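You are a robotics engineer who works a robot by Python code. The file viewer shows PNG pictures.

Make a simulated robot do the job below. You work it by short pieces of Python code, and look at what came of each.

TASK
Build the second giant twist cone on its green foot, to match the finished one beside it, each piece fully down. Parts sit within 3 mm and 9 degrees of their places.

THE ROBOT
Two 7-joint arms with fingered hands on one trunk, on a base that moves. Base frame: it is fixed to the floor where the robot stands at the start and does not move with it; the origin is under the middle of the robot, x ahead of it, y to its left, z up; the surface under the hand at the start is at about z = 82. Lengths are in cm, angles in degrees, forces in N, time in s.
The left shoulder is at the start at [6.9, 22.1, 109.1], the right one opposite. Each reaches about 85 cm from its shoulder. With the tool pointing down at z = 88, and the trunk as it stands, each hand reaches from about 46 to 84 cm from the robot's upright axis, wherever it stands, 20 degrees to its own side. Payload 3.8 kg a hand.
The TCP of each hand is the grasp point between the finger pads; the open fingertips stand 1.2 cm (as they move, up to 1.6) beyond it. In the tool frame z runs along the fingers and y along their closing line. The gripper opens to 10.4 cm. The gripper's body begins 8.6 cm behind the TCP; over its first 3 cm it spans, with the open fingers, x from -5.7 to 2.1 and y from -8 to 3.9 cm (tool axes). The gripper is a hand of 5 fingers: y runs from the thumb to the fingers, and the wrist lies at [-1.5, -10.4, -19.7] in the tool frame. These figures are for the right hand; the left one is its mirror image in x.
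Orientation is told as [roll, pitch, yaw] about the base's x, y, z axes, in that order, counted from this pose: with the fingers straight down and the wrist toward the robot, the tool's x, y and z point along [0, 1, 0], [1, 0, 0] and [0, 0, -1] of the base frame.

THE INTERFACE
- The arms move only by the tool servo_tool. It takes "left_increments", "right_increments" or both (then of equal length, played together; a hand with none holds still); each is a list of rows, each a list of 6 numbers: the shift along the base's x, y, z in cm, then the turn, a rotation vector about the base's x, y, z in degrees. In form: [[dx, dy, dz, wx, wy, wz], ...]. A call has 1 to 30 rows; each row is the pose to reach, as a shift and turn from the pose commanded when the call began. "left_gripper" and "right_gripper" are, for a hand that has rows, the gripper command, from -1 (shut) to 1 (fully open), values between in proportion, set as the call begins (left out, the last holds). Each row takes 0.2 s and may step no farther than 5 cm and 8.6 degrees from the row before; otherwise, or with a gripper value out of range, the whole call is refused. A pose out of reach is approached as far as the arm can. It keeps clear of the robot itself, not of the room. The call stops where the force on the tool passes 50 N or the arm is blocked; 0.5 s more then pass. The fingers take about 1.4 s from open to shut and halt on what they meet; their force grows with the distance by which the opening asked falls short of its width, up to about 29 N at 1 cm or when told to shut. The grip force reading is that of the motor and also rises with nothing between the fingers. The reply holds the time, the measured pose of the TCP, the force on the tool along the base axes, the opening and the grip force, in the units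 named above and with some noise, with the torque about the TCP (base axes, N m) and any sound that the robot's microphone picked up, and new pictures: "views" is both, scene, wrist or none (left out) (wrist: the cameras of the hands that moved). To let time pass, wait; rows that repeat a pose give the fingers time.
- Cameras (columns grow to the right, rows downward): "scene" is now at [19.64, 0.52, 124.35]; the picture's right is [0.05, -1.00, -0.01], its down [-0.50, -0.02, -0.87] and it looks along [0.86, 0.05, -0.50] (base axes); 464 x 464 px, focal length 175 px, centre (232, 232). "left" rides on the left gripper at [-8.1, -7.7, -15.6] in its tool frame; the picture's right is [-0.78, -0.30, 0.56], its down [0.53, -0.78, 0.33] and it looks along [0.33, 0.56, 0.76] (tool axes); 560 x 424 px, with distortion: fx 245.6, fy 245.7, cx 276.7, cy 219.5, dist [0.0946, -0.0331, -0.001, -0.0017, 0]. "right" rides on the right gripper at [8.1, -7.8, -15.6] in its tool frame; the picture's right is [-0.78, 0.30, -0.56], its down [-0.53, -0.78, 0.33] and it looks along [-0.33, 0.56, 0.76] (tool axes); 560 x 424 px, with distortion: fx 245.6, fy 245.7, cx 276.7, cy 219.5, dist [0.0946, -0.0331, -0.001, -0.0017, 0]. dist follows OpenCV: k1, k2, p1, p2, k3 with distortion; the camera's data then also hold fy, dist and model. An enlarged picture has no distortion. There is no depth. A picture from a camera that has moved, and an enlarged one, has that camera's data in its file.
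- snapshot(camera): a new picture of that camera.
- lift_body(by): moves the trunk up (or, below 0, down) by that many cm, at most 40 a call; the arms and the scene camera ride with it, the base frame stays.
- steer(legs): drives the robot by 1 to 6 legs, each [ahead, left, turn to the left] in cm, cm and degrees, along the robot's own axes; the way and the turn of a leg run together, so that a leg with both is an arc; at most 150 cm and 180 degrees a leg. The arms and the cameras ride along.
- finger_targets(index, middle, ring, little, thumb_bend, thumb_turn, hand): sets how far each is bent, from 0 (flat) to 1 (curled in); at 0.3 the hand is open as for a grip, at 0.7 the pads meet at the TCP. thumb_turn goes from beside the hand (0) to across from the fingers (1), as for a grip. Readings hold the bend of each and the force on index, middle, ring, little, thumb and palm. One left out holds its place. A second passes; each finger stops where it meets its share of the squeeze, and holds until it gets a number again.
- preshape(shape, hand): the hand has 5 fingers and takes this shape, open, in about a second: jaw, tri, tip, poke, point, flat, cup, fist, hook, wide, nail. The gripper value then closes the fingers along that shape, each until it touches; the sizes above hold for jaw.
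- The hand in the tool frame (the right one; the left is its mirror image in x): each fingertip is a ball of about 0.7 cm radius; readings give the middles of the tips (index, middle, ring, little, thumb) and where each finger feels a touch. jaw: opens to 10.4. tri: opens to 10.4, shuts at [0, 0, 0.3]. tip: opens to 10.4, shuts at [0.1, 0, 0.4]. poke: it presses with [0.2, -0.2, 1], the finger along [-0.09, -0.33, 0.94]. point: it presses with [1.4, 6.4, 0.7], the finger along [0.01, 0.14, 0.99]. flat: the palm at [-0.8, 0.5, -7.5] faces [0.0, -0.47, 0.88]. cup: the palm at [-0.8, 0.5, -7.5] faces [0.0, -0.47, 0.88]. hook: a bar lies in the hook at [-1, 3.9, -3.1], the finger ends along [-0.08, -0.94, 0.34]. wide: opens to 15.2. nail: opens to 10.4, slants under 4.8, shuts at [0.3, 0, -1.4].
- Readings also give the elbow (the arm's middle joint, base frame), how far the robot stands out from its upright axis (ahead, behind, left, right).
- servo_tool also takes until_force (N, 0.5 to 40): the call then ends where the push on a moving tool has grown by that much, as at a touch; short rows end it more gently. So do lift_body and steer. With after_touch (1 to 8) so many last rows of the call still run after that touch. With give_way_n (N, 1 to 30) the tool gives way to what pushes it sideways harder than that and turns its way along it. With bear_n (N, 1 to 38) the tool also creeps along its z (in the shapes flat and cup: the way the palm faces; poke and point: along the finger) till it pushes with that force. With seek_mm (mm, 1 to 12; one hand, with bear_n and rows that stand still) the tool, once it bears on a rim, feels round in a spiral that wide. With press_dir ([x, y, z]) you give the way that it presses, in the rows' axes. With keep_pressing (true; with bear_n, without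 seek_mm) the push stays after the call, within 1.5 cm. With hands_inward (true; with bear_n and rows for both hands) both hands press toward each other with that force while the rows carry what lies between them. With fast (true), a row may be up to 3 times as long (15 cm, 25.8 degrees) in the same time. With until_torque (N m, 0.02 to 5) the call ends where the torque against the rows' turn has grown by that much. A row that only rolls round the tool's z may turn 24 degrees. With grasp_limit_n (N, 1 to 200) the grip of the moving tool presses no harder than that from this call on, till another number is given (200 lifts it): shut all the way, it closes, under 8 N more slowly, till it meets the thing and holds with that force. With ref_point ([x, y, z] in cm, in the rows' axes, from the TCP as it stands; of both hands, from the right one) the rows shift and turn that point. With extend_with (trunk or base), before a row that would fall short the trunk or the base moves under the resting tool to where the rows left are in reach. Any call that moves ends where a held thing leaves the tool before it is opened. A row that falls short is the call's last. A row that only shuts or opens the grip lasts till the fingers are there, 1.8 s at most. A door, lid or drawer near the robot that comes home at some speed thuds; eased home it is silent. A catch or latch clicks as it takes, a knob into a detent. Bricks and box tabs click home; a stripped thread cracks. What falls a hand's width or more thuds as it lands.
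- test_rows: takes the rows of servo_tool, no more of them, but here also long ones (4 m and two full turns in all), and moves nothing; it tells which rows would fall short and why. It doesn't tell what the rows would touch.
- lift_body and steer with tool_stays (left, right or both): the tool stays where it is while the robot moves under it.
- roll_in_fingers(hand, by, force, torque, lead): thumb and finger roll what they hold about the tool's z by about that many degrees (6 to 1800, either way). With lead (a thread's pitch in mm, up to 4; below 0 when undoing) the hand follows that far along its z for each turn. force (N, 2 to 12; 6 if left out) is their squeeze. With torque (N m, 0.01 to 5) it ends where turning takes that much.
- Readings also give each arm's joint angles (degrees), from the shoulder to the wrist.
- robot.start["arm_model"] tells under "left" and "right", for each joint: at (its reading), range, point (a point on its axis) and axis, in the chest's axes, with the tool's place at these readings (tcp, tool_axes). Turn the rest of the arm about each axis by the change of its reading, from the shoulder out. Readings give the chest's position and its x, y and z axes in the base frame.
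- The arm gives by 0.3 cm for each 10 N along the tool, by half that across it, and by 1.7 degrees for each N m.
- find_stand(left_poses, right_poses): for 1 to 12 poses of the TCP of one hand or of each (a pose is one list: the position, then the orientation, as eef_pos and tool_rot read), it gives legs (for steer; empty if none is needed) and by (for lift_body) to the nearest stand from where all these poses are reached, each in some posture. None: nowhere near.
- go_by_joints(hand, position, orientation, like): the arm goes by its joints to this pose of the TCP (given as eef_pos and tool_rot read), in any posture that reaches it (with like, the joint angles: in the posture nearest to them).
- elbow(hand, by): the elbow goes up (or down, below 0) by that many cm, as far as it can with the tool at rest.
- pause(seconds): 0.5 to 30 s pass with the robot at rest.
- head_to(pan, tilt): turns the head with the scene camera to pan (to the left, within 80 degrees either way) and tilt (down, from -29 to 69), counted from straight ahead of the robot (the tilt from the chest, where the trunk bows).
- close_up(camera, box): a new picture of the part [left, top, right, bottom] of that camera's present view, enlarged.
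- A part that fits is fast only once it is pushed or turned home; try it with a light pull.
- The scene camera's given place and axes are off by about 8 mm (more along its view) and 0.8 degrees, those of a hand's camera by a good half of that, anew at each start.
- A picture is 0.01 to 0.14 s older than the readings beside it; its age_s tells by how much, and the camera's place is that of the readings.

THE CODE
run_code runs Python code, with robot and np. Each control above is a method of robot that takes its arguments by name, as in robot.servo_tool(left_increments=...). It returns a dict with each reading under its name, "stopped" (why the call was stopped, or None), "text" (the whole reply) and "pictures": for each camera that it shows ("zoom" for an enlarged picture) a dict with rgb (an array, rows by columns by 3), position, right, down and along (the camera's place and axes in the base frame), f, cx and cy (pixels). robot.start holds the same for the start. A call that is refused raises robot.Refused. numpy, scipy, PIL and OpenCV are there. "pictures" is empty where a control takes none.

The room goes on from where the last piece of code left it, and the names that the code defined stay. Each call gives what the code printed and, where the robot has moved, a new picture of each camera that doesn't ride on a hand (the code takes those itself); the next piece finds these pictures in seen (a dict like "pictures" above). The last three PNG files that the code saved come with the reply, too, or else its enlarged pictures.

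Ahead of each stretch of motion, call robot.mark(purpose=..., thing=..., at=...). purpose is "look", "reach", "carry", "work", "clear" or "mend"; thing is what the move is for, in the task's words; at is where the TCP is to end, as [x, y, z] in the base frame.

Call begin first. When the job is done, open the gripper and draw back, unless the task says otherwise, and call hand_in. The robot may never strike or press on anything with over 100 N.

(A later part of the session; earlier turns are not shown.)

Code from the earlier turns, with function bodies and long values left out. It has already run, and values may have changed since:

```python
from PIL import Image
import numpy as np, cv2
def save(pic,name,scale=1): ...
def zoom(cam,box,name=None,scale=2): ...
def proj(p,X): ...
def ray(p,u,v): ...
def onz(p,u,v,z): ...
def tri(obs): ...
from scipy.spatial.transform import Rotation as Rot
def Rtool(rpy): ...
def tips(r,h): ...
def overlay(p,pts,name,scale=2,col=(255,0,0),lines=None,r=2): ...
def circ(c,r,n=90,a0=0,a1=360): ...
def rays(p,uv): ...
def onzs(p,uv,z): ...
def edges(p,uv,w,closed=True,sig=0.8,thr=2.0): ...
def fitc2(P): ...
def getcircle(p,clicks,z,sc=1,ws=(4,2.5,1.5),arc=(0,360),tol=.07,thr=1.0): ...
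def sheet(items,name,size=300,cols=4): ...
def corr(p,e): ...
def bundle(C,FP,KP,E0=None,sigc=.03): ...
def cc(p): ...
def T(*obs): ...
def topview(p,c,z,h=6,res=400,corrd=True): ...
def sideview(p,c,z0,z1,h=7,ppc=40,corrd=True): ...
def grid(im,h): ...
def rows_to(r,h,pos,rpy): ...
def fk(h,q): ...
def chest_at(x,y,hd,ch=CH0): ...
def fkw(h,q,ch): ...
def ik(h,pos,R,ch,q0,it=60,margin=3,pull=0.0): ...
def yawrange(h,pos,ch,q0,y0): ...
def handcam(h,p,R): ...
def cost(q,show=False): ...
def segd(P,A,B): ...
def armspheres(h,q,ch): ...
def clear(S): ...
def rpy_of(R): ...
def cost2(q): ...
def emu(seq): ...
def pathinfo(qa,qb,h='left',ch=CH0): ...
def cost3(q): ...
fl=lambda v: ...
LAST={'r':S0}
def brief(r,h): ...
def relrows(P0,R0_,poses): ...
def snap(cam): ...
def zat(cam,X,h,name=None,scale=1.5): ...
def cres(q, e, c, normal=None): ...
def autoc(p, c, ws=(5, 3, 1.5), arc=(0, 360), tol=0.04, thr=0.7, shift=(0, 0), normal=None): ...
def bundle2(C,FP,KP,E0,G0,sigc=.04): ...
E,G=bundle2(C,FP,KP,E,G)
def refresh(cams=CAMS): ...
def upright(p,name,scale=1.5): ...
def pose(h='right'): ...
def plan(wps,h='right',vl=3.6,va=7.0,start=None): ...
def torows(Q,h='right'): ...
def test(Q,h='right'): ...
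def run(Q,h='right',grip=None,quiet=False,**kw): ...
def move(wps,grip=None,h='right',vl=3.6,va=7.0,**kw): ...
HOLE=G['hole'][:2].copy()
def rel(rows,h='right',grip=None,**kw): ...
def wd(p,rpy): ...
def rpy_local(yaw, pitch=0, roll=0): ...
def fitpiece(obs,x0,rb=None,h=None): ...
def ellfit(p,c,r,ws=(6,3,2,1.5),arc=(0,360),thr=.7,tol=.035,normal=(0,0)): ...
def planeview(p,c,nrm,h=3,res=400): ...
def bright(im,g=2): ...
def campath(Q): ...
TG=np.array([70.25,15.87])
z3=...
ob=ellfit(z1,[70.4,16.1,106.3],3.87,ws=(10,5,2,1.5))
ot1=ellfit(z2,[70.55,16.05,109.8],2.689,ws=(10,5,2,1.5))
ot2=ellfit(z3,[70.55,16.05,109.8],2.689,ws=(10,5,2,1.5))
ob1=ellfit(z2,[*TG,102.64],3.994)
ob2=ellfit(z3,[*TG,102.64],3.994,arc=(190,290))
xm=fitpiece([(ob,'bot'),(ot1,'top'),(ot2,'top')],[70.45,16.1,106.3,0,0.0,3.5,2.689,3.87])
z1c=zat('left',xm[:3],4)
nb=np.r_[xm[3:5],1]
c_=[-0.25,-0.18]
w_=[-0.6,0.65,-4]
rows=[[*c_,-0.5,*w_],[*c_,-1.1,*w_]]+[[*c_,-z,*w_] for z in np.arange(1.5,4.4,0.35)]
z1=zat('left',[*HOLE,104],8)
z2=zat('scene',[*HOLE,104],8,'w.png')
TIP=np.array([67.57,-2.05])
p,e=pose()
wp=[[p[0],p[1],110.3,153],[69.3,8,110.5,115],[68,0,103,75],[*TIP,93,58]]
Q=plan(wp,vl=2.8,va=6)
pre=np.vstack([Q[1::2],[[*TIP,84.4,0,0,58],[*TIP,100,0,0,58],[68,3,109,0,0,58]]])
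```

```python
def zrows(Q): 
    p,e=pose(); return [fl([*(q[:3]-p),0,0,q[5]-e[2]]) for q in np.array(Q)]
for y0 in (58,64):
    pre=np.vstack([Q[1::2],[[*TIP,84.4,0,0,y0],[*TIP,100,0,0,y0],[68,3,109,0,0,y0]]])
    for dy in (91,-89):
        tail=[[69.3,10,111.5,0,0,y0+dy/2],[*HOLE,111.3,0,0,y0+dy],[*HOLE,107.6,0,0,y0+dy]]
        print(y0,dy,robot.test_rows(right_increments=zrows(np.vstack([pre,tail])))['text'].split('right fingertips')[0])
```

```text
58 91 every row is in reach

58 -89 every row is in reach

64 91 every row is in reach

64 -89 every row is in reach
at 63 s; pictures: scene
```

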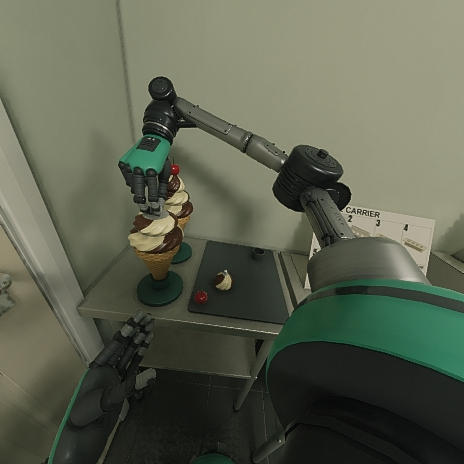

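```python
robot.mark(purpose='clear',thing='middle swirl',at=fl([p[0],p[1],110.3]))
r=rel([[0]*6],grip=-0.25)
robot.mark(purpose='reach',thing='top swirl',at=[*fl(TIP),84.4])
wp=[[p[0],p[1],110.3,153],[69.3,8,110.5,115],[68,0,103,77],[*TIP,93,60]]
r=move(wp,grip=0.62,vl=2.8,va=6); print(r['right_fingertips'])
refresh(); z1=zat('left',[*HOLE,102],9); zs1=zat('scene',[*HOLE,105],6.5,'w.png'); z3=zat('right',[*TIP,85.5],4.5,'r.png'); z2=zat('scene',[*TIP,86],4.5)
ot=ellfit(zs1,[*TG,106.1],2.689)
for z in (z3,z2): o=autoc(z,G['tdisc'],ws=(8,4,2)); print(o['c'],o['n'],o['rms'])
Image.fromarray(np.hstack([grid(topview(zs1,TG,107.68,3),3),grid(topview(zs1,TG,106.1,3),3),grid(topview(z3,TIP,87.49,2),2)])).save('top.png')
```

```text
t 64.6 stopped: None | pos [70.43, 15.65, 107.65] rot [0.4, -0.3, 154.4] F [-0.4, 0.1, 1.3] T [0.02, 0.02, -0.01] open 3.94 grip 0.0 
   ff [0.1, 0.0, 0.0, 0.0, 0.1, 0.0] q [-50.9, 131.9, 77.5, 70.5, 143.0, -108.8, -91.0] elbow [59.12, -10.51, 118.81] chest [17.71, 14.24, 110.19]
test: every row is in reach
t 69.0 stopped: None | pos [67.59, -2.06, 92.9] rot [0.4, 0.0, 60.1] F [-0.4, 0.7, -0.5] T [-0.01, -0.03, 0.04] open 8.43 grip 0.0 
   ff [0.1, 0.0, 0.0, 0.0, 0.0, 0.1] q [-40.7, 63.2, 68.2, 127.0, 95.8, -74.1, -17.4] elbow [38.76, -30.85, 102.05] chest [17.69, 14.22, 110.2]
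[[0.91, 4.87, 0.41], [-0.91, 4.86, 0.46], [-2.53, -0.66, -5.53], [-3.63, -0.81, -6.2], [-0.06, -4.97, 0.24]]
scene [ 70.15  15.8  106.09] [-0.42 -0.  ] 2.687 109
[67.63 -2.11 87.32] 90 0.01112833755177039
[67.8  -2.2  87.19] 74 0.012129437352518329
at 69 s; pictures: scene, w.png, r.png, top.png
```

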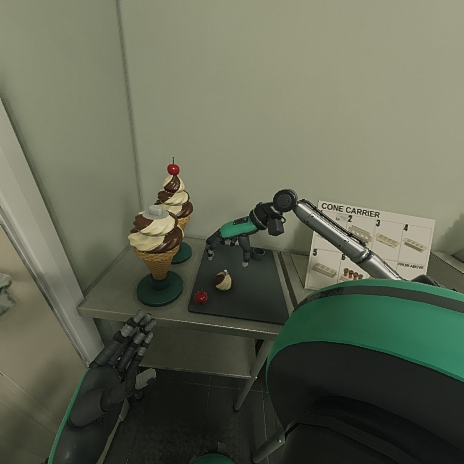

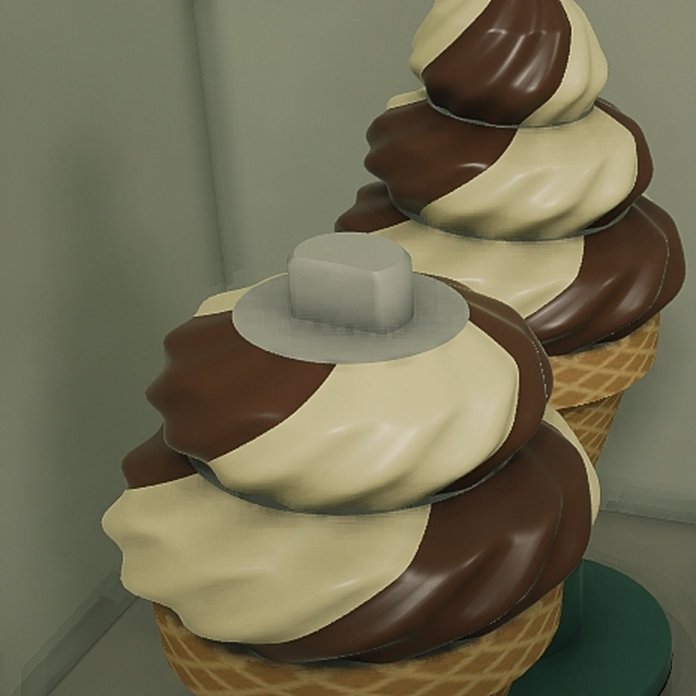

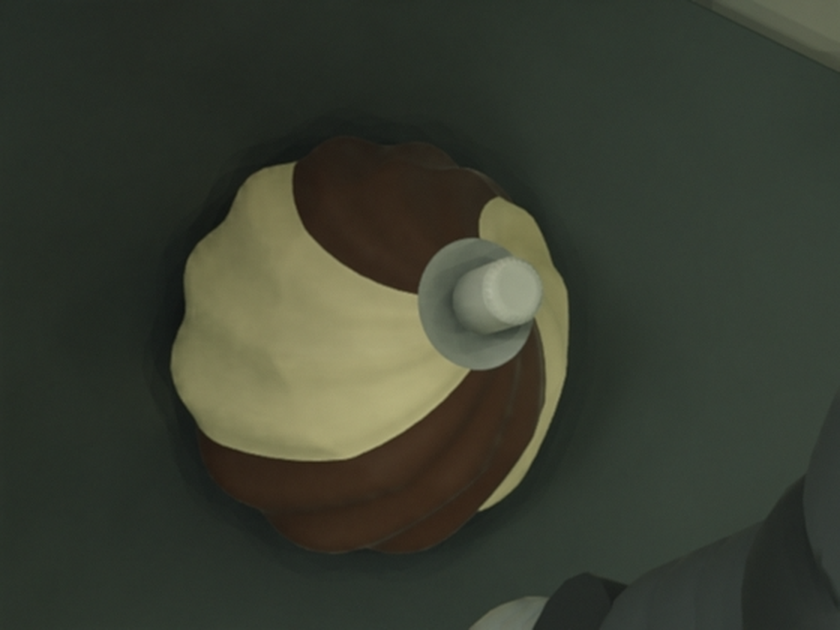

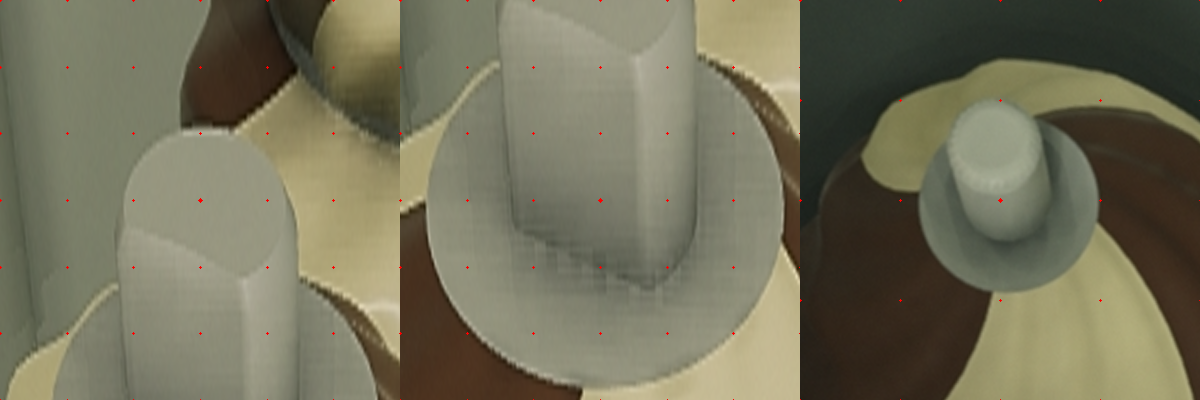

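```python
TIP=np.array([67.55,-2.12])
r=move([[*TIP,84.42,60]],vl=1.8)
p,e=pose()
if np.linalg.norm(p[:2]-TIP)>.25: r=rel([[*(TIP-p[:2]),84.42-p[2],0,0,0]])
r=rel([[0]*6],grip=-1,grasp_limit_n=14); print(r['right_fingertips'],[l for l in r['text'].split('\n') if 'touch' in l])
refresh(); z3=zat('right',[*TIP,85.5],5.5,'r.png'); z2=zat('scene',[*TIP,86],6,'w.png')
```

```text
test: every row is in reach
t 70.9 stopped: None | pos [67.57, -2.03, 84.48] rot [0.0, 0.1, 59.7] F [0.3, -0.1, 0.8] T [0.04, 0.0, 0.02] open 8.43 grip 0.0 
   ff [0.0, 0.1, 0.1, 0.1, 0.1, 0.0] q [-45.7, 59.7, 57.4, 127.2, 88.2, -61.7, -21.8] elbow [36.64, -30.74, 101.02] chest [17.74, 14.11, 109.92]
t 72.6 stopped: None | pos [67.56, -2.03, 84.49] rot [0.0, 0.0, 59.7] F [-0.2, -0.7, -0.1] T [-0.01, 0.0, -0.01] open 5.5 grip 12.3 
   ff [0.5, 0.3, 0.0, 0.0, 0.8, 0.1] q [-45.7, 59.6, 57.5, 127.3, 88.2, -61.6, -21.8] elbow [36.64, -30.74, 101.02] chest [17.74, 14.1, 109.92]
[[0.89, 3.27, 0.44], [-0.9, 3.51, 0.4], [-2.53, -0.66, -5.53], [-3.63, -0.81, -6.2], [0.0, -3.73, 0.37]] ['right_touch: [[0.82, 2.68, 0.33], -, -, -, [-0.1, -3.05, -0.08]]']
at 73 s; pictures: scene, r.png, w.png
```

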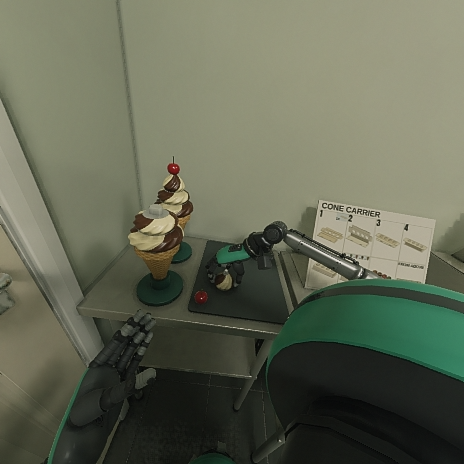

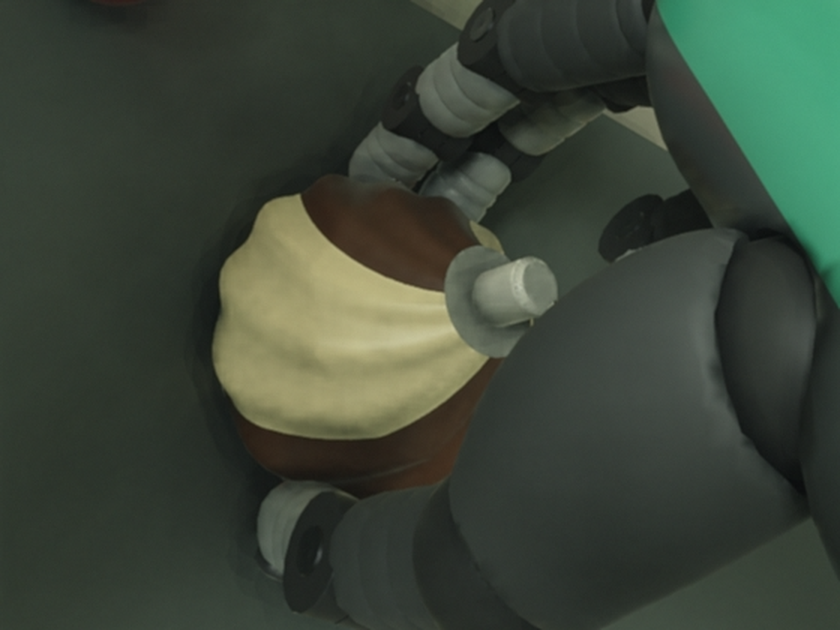

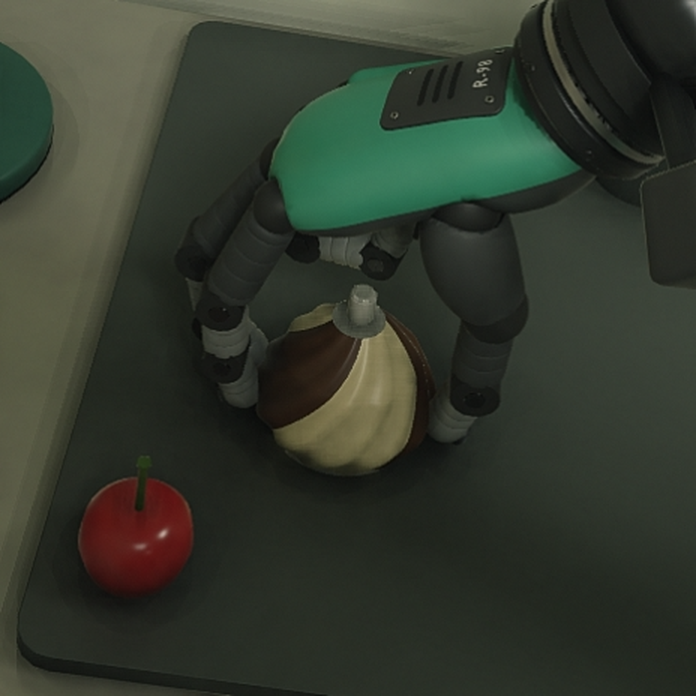

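```python
r=robot.pause(seconds=0.8); LAST['r']=r; brief(r,'right'); print(r['right_fingertips'],[l for l in r['text'].split('\n') if 'touch' in l])
refresh(['right']); z3=zat('right',[*TIP,85.5],5.5,'r.png')
```

```text
t 73.4 stopped: None | pos [67.56, -2.04, 84.49] rot [0.0, 0.0, 59.7] F [0.5, 0.0, 0.0] T [0.01, 0.0, -0.04] open 5.05 grip 14.1 
   ff [7.0, 6.9, 0.0, 0.0, 13.1, 0.0] q [-45.7, 59.6, 57.5, 127.3, 88.2, -61.6, -21.8] elbow [36.64, -30.74, 101.02] chest [17.74, 14.1, 109.92]
[[0.97, 3.15, 0.45], [-0.86, 3.26, 0.37], [-2.55, -0.83, -6.28], [-3.6, -0.71, -6.8], [0.02, -3.36, 0.33]] ['right_touch: [[0.8, 2.84, 0.31], [-0.71, 2.83, 0.42], -, -, [-0.06, -3.0, -0.11]]']
at 73 s; pictures: scene, r.png
```

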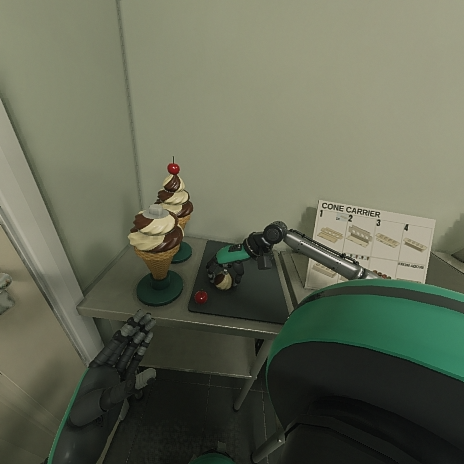

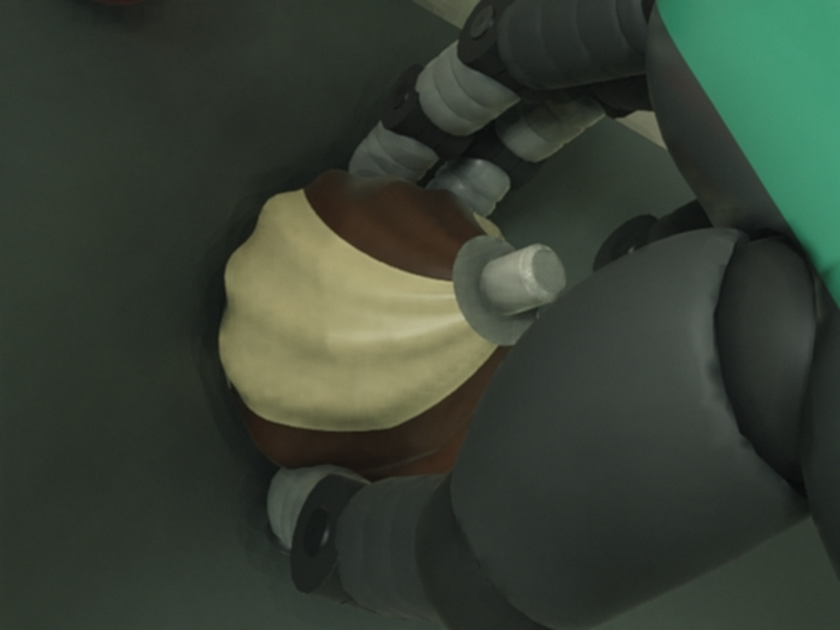

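```python
robot.mark(purpose='carry',thing='top swirl',at=[*fl(TG),107.7])
p,e=pose()
r=move([[p[0],p[1],90,60],[67.9,0,104,60],[68.6,4.5,111,60]],vl=2.6); print(r['right_fingertips'])
refresh(); p,e=pose(); z1=zat('left',p+[0,0,.5],5.5); z2=zat('scene',p+[0,0,1],5.5,'w.png'); z3=zat('right',p+[0,0,1],5.5)
Image.fromarray(sideview(z1,p,106,117,5.5,70)).save('side.png')
Image.fromarray(grid(bright(planeview(z1,p-[0,0,1.62],[0,0],3.5,600)),3.5)).save('top.png')
```

```text
test: every row is in reach
t 76.4 stopped: None | pos [68.83, 4.48, 110.94] rot [0.0, 0.0, 60.1] F [-0.8, 0.4, -0.8] T [-0.02, -0.03, 0.04] open 5.03 grip 14.1 
   ff [6.8, 6.9, 0.1, 0.1, 12.9, 0.0] q [-29.0, 90.7, 78.3, 113.9, 108.1, -86.7, -0.3] elbow [48.8, -27.03, 111.53] chest [17.79, 14.16, 110.28]
[[0.97, 3.15, 0.45], [-0.86, 3.26, 0.37], [-2.49, -0.4, -6.51], [-3.59, -0.43, -7.05], [0.02, -3.36, 0.33]]
at 76 s; pictures: scene, w.png, side.png, top.png
```

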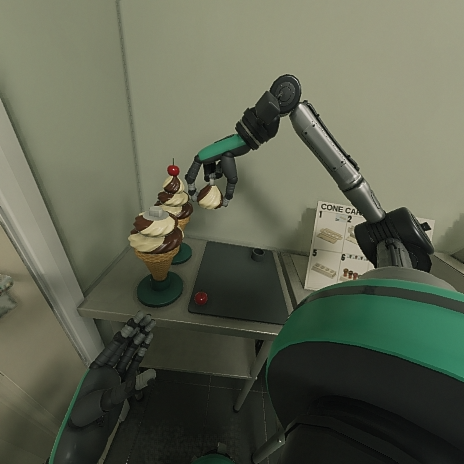

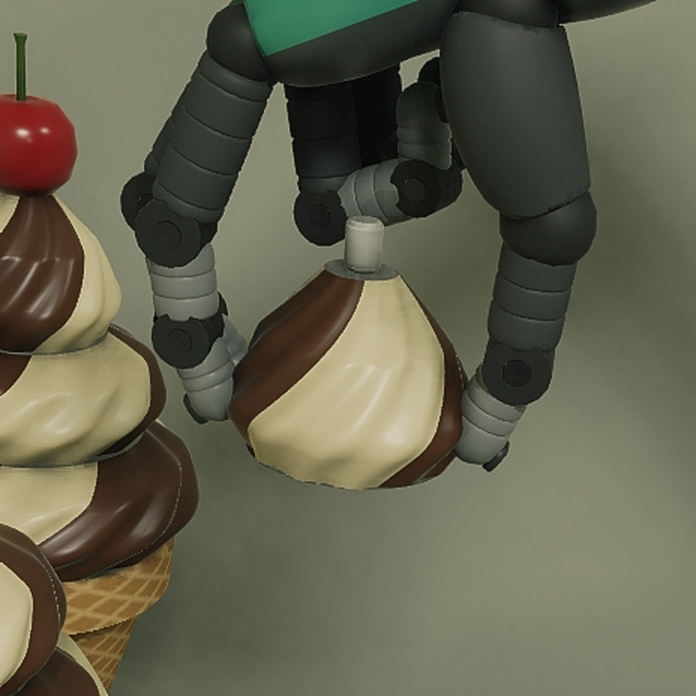

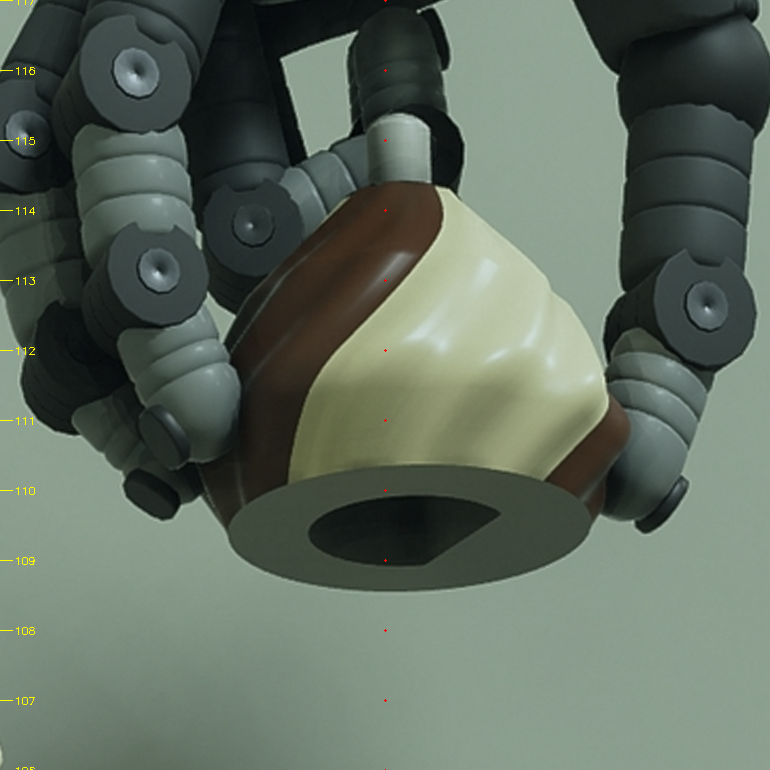

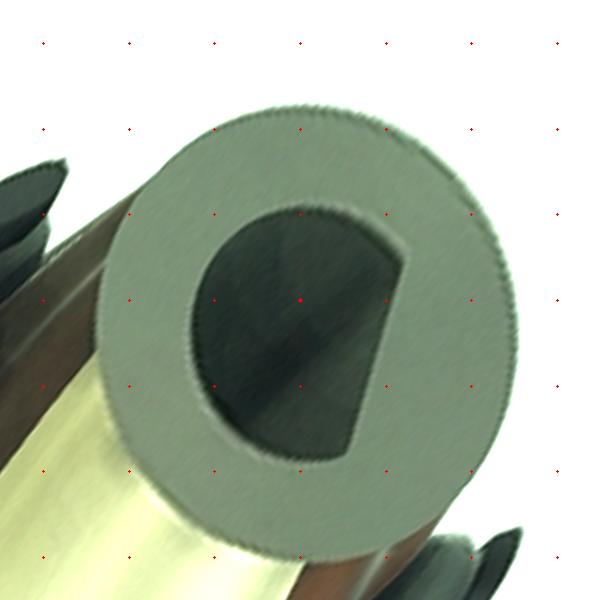

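```python
ob=ellfit(z1,[68.45,4.4,109.35],2.56,ws=(10,5,2,1.5),normal=(0.02,0.02))
ot1=ellfit(z2,[68.65,4.5,114.0],0.9,ws=(10,5,2,1.5),arc=(80,280)); ot2=ellfit(z3,[68.65,4.5,114.0],0.9,ws=(14,6,2,1.5),arc=(60,260))
sheet([ob,ot1,ot2],'sheet.png',400,3)
xt=fitpiece([(ob,'bot'),(ot1,'top'),(ot2,'top')],[68.45,4.4,109.35,0.02,0.02,4.64,0.9,2.56])
Image.fromarray(grid(bright(planeview(z1,xt[:3],xt[3:5],3,600)),3)).save('top.png')
```

```text
left [ 68.4    4.41 109.31] [0.93 1.34] 2.581 120
scene [ 68.6    4.39 114.  ] [0.94 1.53] 0.896 120
right [ 68.73   4.36 114.14] [1.03 1.95] 0.904 120
bottom [ 68.69   4.19 109.43] rel [ -1.57 -11.76] tilt deg [1.8  2.22] h,rt,rb [4.52 0.91 2.61] 
 sd [0.03 0.03 0.02] [0.34 0.32] cost 22.7
at 76 s; pictures: sheet.png, top.png
```

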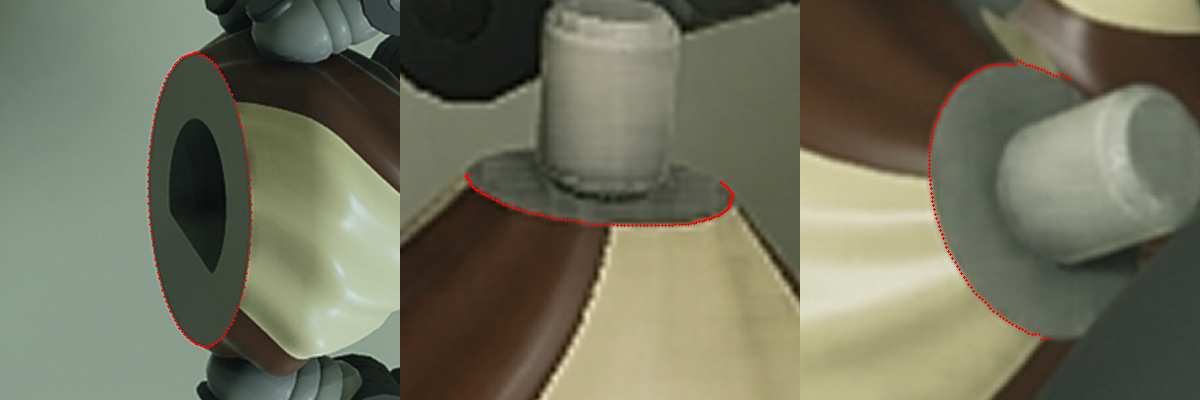

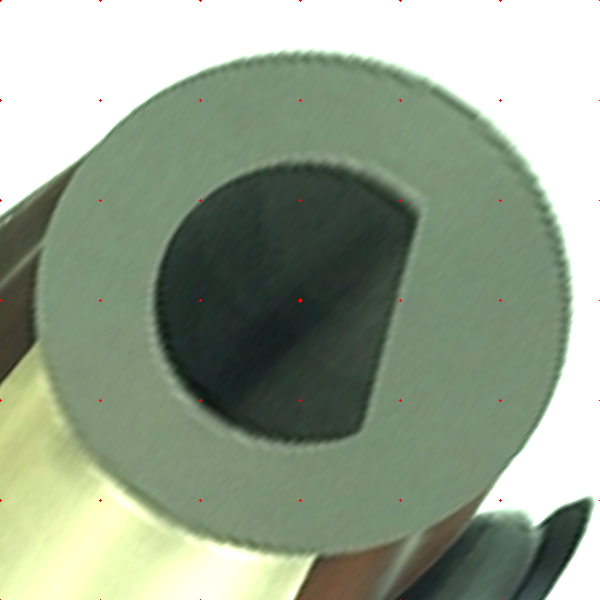

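```python
p,e=pose(); TG=np.array([70.15,15.8])
Runt=Rot.from_rotvec(np.radians([1.6,-1.2,0])).as_matrix(); Rd=Rot.from_euler('z',-96.5,degrees=True).as_matrix()@Runt
en=rpy_of(Rd@Rtool(e)); off=Rd@np.array([-0.28,-0.18,-1.58]); pn=np.r_[TG,109.3]-off; print(pn,en)
wp=[[69.3,10,111.8,(e[0]+en[0])/2,(e[1]+en[1])/2,5],[*pn,*en]]
r=move(wp,vl=2.4,va=5.5); print(r['right_fingertips'])
refresh(); p,e=pose(); z1=zat('left',[*TG,109],5.5); z2=zat('scene',[*TG,110],6,'w.png'); z3=zat('right',[*TG,110.5],5.5,'r.png')
Image.fromarray(sideview(z1,TG,104,115,5.5,70)).save('side.png')
```

```text
[ 70.26  15.54 110.89] [ -0.24  -1.99 -36.4 ]
test: every row is in reach
t 80.7 stopped: None | pos [70.12, 15.58, 110.78] rot [-0.3, -2.0, -36.6] F [-0.1, 1.1, -0.8] T [-0.02, 0.0, 0.0] open 5.03 grip 14.1 
   ff [6.9, 6.9, 0.1, 0.0, 12.9, 0.0] q [-24.3, 137.6, 60.8, 104.8, 93.2, -109.6, 112.1] elbow [54.01, -10.74, 127.23] chest [17.74, 14.19, 110.07]
[[0.97, 3.15, 0.45], [-0.86, 3.26, 0.37], [-2.49, -0.4, -6.51], [-3.59, -0.43, -7.05], [0.02, -3.36, 0.33]]
at 81 s; pictures: scene, w.png, r.png, side.png
```

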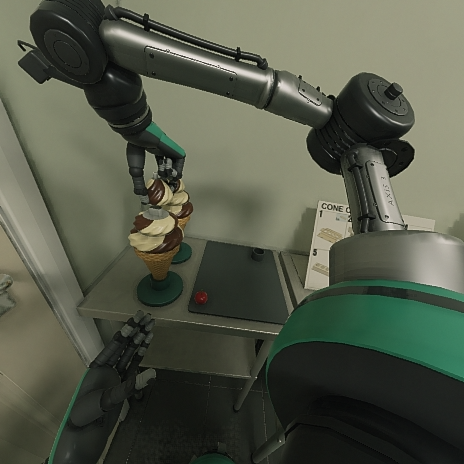

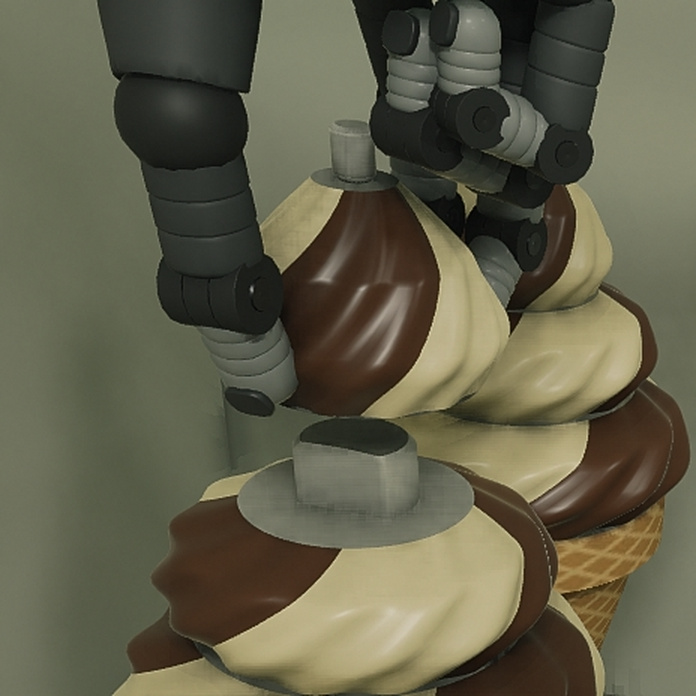

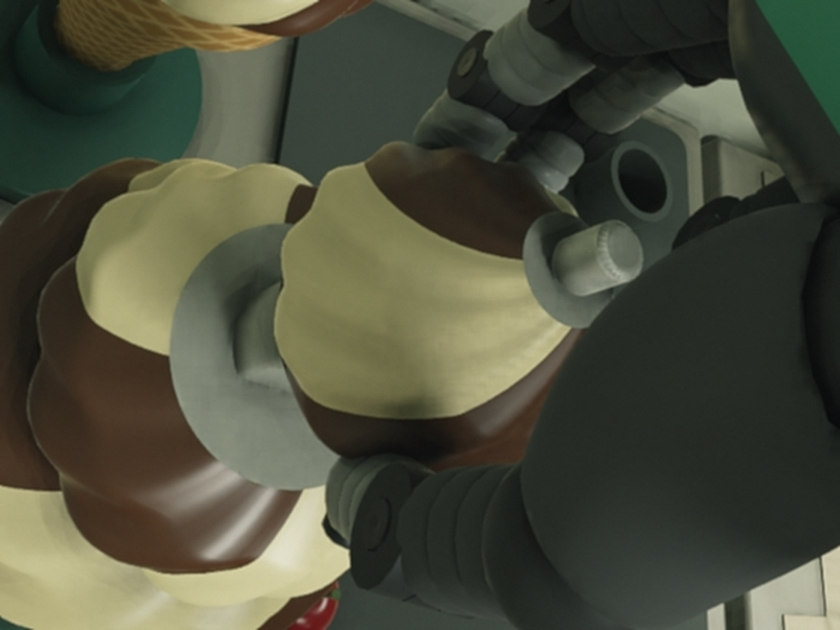

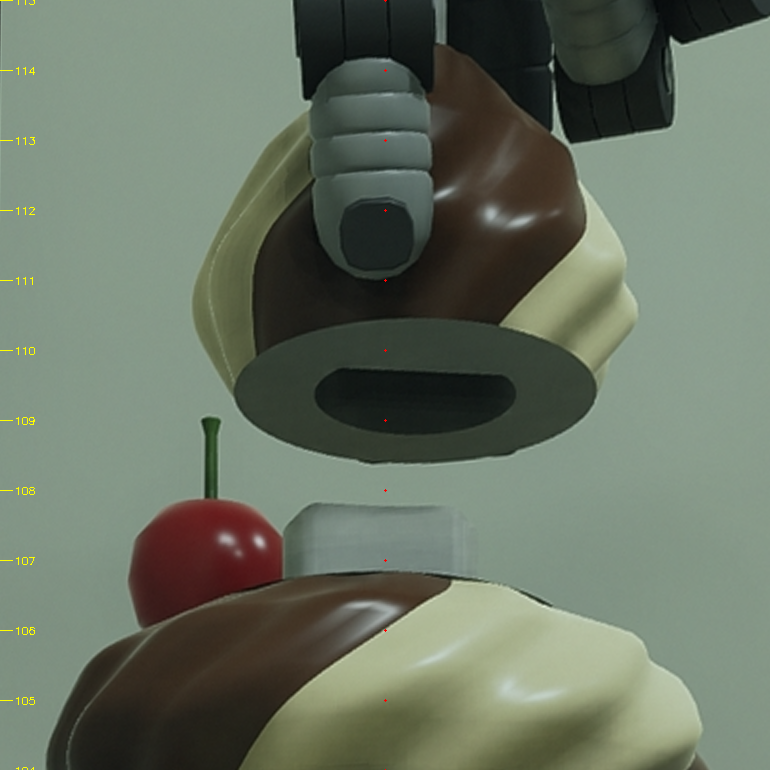

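```python
ob=ellfit(z1,[69.9,15.45,109.3],2.59,ws=(10,5,2,1.5))
ot1=ellfit(z2,[69.9,15.6,113.9],0.9,ws=(10,5,2,1.5),arc=(80,280)); ot2=ellfit(z3,[69.9,15.6,113.9],0.9,ws=(14,6,2,1.5),arc=(-35,165))
om1=ellfit(z2,[*TG,106.09],2.689); om2=ellfit(z3,[*TG,106.09],2.689,arc=(10,150),ws=(10,5,2,1.5))
sheet([ob,ot1,ot2,om1,om2],'sheet.png',300,5)
xt=fitpiece([(ob,'bot'),(ot1,'top'),(ot2,'top')],[69.9,15.45,109.3,0.0,0.0,4.6,0.9,2.6])
Image.fromarray(np.hstack([grid(bright(planeview(z1,xt[:3],xt[3:5],3,500),1.7),3),grid(topview(z2,TG,106.09,3,500),3),grid(topview(z3,TG,106.09,3,500),3)])).save('top.png')
```

```text
left [ 69.89  15.45 109.32] [-0.25  0.16] 2.581 120
scene [ 69.92  15.4  113.99] [-0.11  0.1 ] 0.889 120
right [ 70.13  15.48 114.11] [ 0.61 -0.26] 0.902 120
scene [ 70.09  15.8  106.09] [0.01 0.23] 2.683 119
right [ 70.42  15.88 106.1 ] [-0.53  0.18] 2.689 120
bottom [ 70.17  15.31 109.44] rel [-0.1  -0.64] tilt deg [-0.19  0.6 ] h,rt,rb [4.5  0.9  2.61] 
 sd [0.03 0.02 0.01] [0.31 0.25] cost 8.9
at 81 s; pictures: sheet.png, top.png
```

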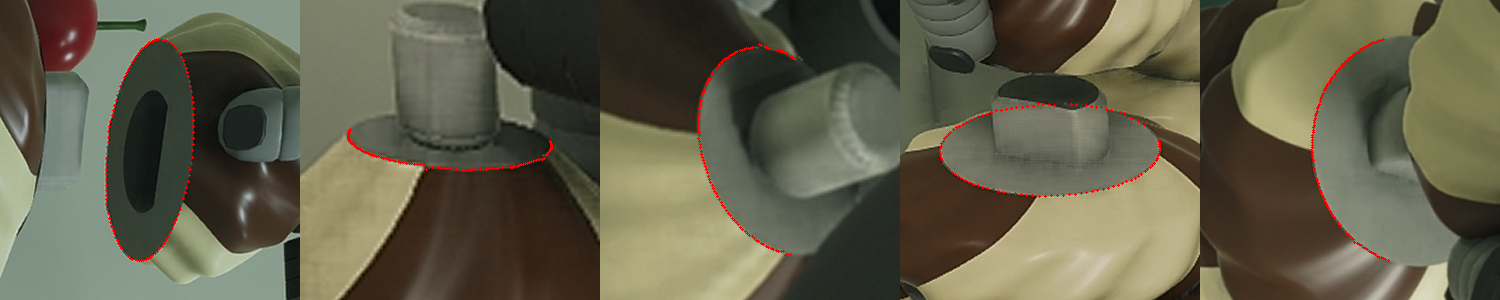

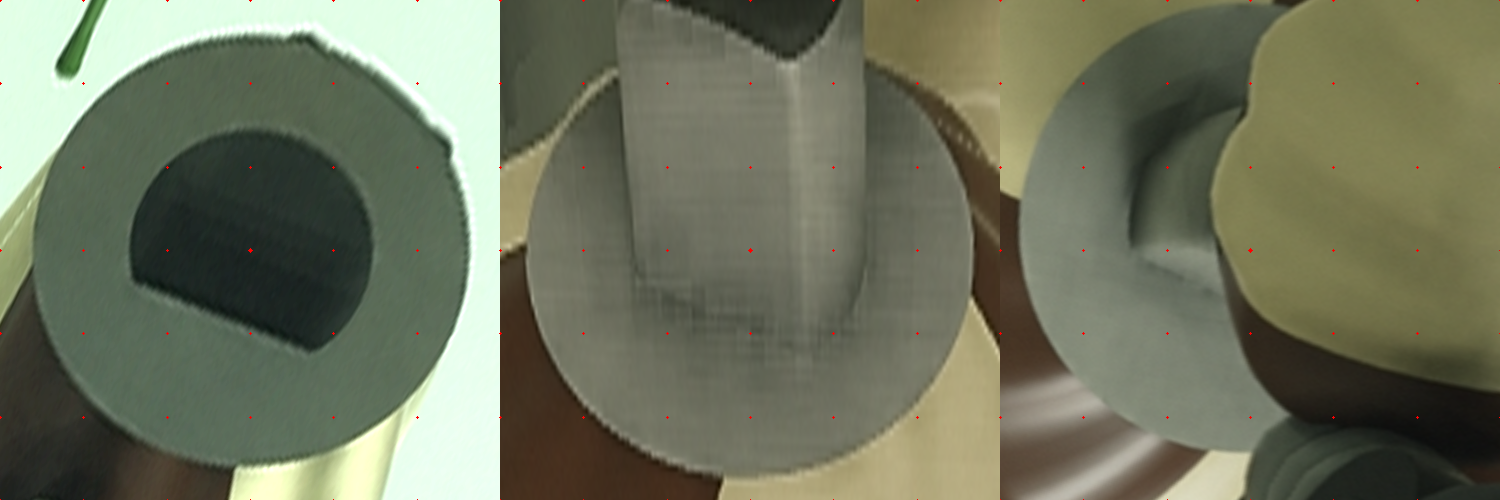

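```python
c_=[0.29,0.42]; w_=[0.2,0.2,0]
rows=[[*c_,-0.4,*w_],[*c_,-0.9,*w_]]+[[*c_,-z,*w_] for z in np.arange(1.25,4.0,0.33)]
r=rel(rows,ref_point=fl([-0.1,0.1,-1.5]),until_force=4)
refresh(); z1=zat('left',[*TG,107],6.5); z2=zat('scene',[*TG,107],6.5,'w.png')
Image.fromarray(sideview(z1,TG,101,114,6,65)).save('side.png')
```

```text
t 83.6 stopped: stopped in row 11 (right hand): the force on the tool changed by as much as was asked; the commanded pose now lies on the row's line, as far along as the tool got | pos [70.31, 16.01, 107.43] rot [-0.3, -2.0, -36.3] F [-0.1, -1.0, -0.1] T [0.0, 0.02, 0.0] open 5.0 grip 14.4 
   ff [6.6, 6.9, 0.1, 0.0, 13.2, 0.0] q [-26.5, 137.4, 58.8, 107.7, 91.9, -106.4, 115.5] elbow [54.43, -10.87, 126.66] chest [17.75, 14.18, 110.07]
at 84 s; pictures: scene, w.png, side.png
```

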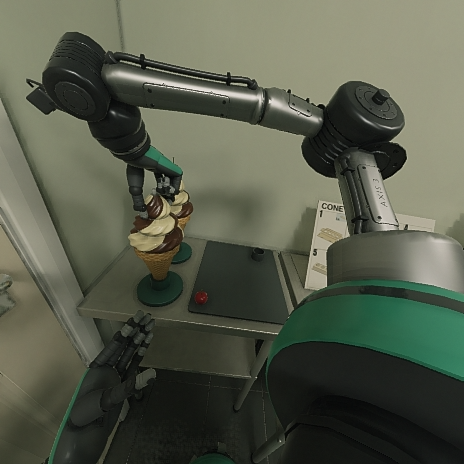

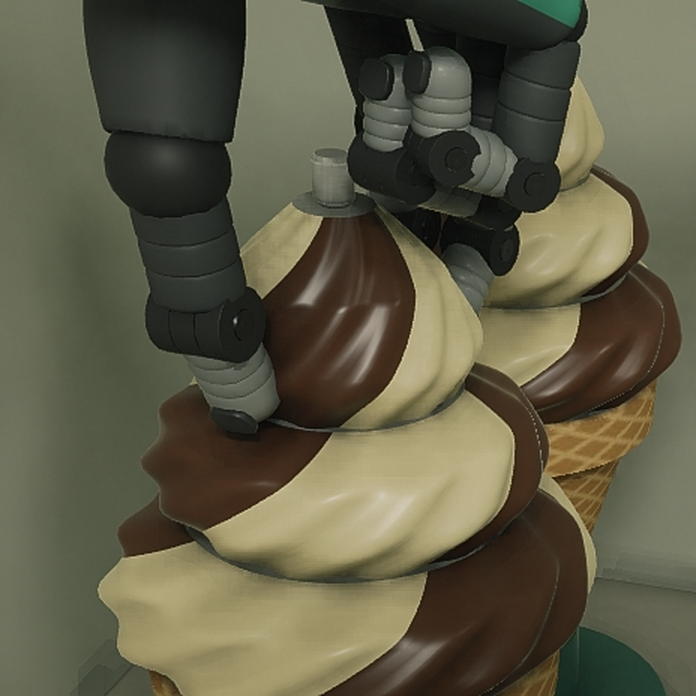

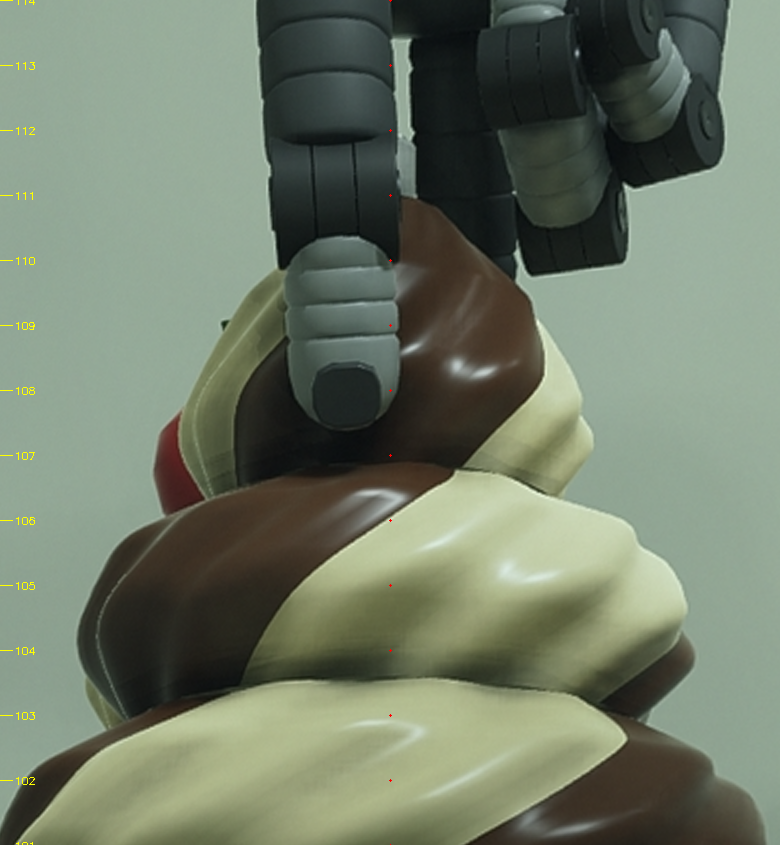

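```python
CHY=G['stem'][:2].copy(); p,e=pose()
wp=[[p[0],p[1],113.8,0,-1,-25],[67,7,114.5,20],[62.8,1.3,106,62],[62,1.5,96,70],[CHY[0]-.2,CHY[1]-.6,91,70]]
Q=plan(wp,vl=2.6,va=5.8); print(len(Q))
HS=np.array([[.9,4.9,.4,.8],[-.9,4.9,.4,.8],[0,-5,.3,.9],[.9,5.7,-2,1],[-.9,6,-2,1],[.9,5.3,-4.5,1.1],[-1,5.7,-4.5,1.1],[-2.6,2.5,-3.6,1],[-4.2,2,-4,1],[0,-4.8,-4,1.2],[0,-4,-7,1.6],[0,3,-8,1.6],[-3.8,2,-8,1.8],[-1.5,-1.5,-10.5,4.2],[-1.5,-6,-14,4.5],[-1.5,-10.4,-19.7,5],[8.6,-8.3,-16.5,3]])
PZ=np.array([82,83.5,83.6,87.3,87.4,96,96.7,98.9,100.3,102.6,104,106.1,107.4,110.7,111.9]); PR=np.array([6.2,6.2,2.5,2.5,1.9,4.3,5.15,5.15,6.2,4,4.8,2.7,3.2,.9,.45])
def stackclear(Q,c=TG,top=None):
    zz=np.linspace(82,111.9,120); rr=np.interp(zz,PZ,PR); out=[]
    for q in Q:
        P=q[:3]+HS[:,:3]@Rtool(q[3:]).T; rad=np.hypot(*(P[:,:2]-c).T)
        out.append((np.hypot(np.maximum(rad[:,None]-rr,0),P[:,2:3]-zz).min(1)-HS[:,3]).min())
    return np.round(out,1)
print(stackclear(Q)); print(stackclear(Q,G['mstem'][:2])); print(stackclear(np.array([[*CHY,84.7,0,0,70]])))
print(robot.test_rows(right_increments=torows(np.vstack([Q[1::2],[[*CHY,84.7,0,0,70],[62,1.5,96,0,0,70],[63,2,108,0,0,70],[*TG,115.5,0,0,70],[*TG,112.5,0,0,70]]])))['text'])
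```

```text
27
[1.  1.9 3.3 3.9 3.9 4.  4.  4.1 4.3 4.7 5.2 5.6 5.9 6.  6.1 6.1 6.2 6.4
 6.2 5.2 4.7 3.5 3.4 3.2 2.7 1.6 1.3]
[ 6.9  7.7  8.7  9.4  9.5  9.7  9.9 10.2 10.6 11.2 11.8 12.3 12.8 13.2
 13.6 14.  14.4 14.7 14.8 14.6 14.2 14.1 14.2 13.7 12.7 11.9 11.6]
[0.7]
every row is in reach
right fingertips at the last pose, as now bent (base frame): [[70.5, 19.0, 112.1], [72.2, 18.5, 112.1], [72.4, 14.5, 119.0], [73.5, 14.0, 119.5], [69.1, 12.6, 112.2]]
at 84 s; pictures: scene
```

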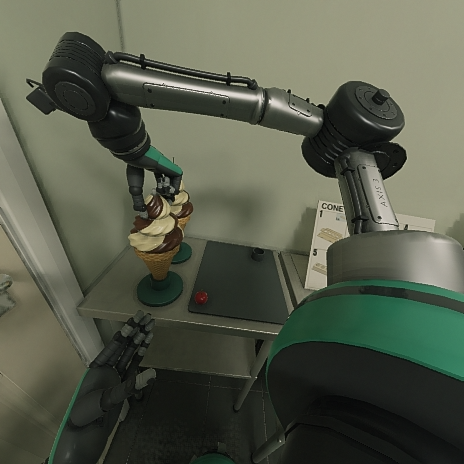

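```python
robot.mark(purpose='clear',thing='top swirl',at=fl([p[0],p[1],114]))
r=rel([[0]*6],grip=0.5)
p,e=pose(); r=move([[p[0],p[1],114,0,-1,-30]],vl=2.2)
robot.mark(purpose='reach',thing='cherry',at=[*fl(CHY),84.7])
r=move([[67,7,114.5,18],[62.8,1.3,106,62],[62,1.8,96,70],[CHY[0]-.3,CHY[1]-1,90.5,70]],grip=0.0,vl=2.6,va=5.8); print(r['right_fingertips'])
refresh(); z3=zat('right',[*CHY,85],3.5,'r.png'); z2=zat('scene',[*CHY,85],3.5); zs1=zat('scene',[*TG,108],6.5,'w.png'); zl1_=zat('left',[*TG,108],6.5)
Image.fromarray(np.hstack([grid(topview(z3,CHY,87.5,2),2),grid(topview(z3,CHY,84.4,3),3),grid(topview(z2,CHY,84.4,3),3)])).save('top.png')
```

```text
t 85.3 stopped: None | pos [70.31, 16.01, 107.4] rot [-0.3, -2.0, -36.3] F [0.0, -0.6, 0.0] T [-0.02, -0.02, 0.02] open 7.7 grip 0.2 
   ff [0.0, 0.0, 0.0, 0.1, 0.0, 0.0] q [-26.5, 137.4, 58.7, 107.7, 91.9, -106.3, 115.5] elbow [54.43, -10.87, 126.66] chest [17.74, 14.17, 110.07]
test: every row is in reach
t 87.0 stopped: None | pos [70.42, 15.97, 114.12] rot [-0.3, -0.9, -30.1] F [-0.6, -0.4, -0.1] T [-0.02, 0.01, -0.03] open 7.7 grip 0.0 
   ff [0.1, 0.1, 0.1, 0.0, 0.1, 0.1] q [-21.3, 137.8, 61.6, 101.5, 94.4, -108.0, 102.9] elbow [52.96, -11.42, 128.11] chest [17.75, 14.17, 110.07]
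test: every row is in reach
t 92.4 stopped: None | pos [62.76, 4.9, 90.39] rot [0.4, 0.2, 70.0] F [-0.2, 0.7, 0.3] T [-0.03, -0.02, 0.02] open 5.14 grip 0.0 
   ff [0.1, 0.0, 0.1, 0.0, 0.1, 0.1] q [-19.4, 59.6, 44.3, 136.3, 87.4, -78.9, -14.1] elbow [40.85, -28.34, 97.03] chest [17.75, 14.17, 110.07]
[[0.8, 3.22, 0.34], [-0.89, 3.23, 0.4], [-2.53, -0.62, -5.52], [-3.57, -0.85, -6.2], [-0.05, -3.4, 0.32]]
at 92 s; pictures: scene, r.png, w.png, top.png
```

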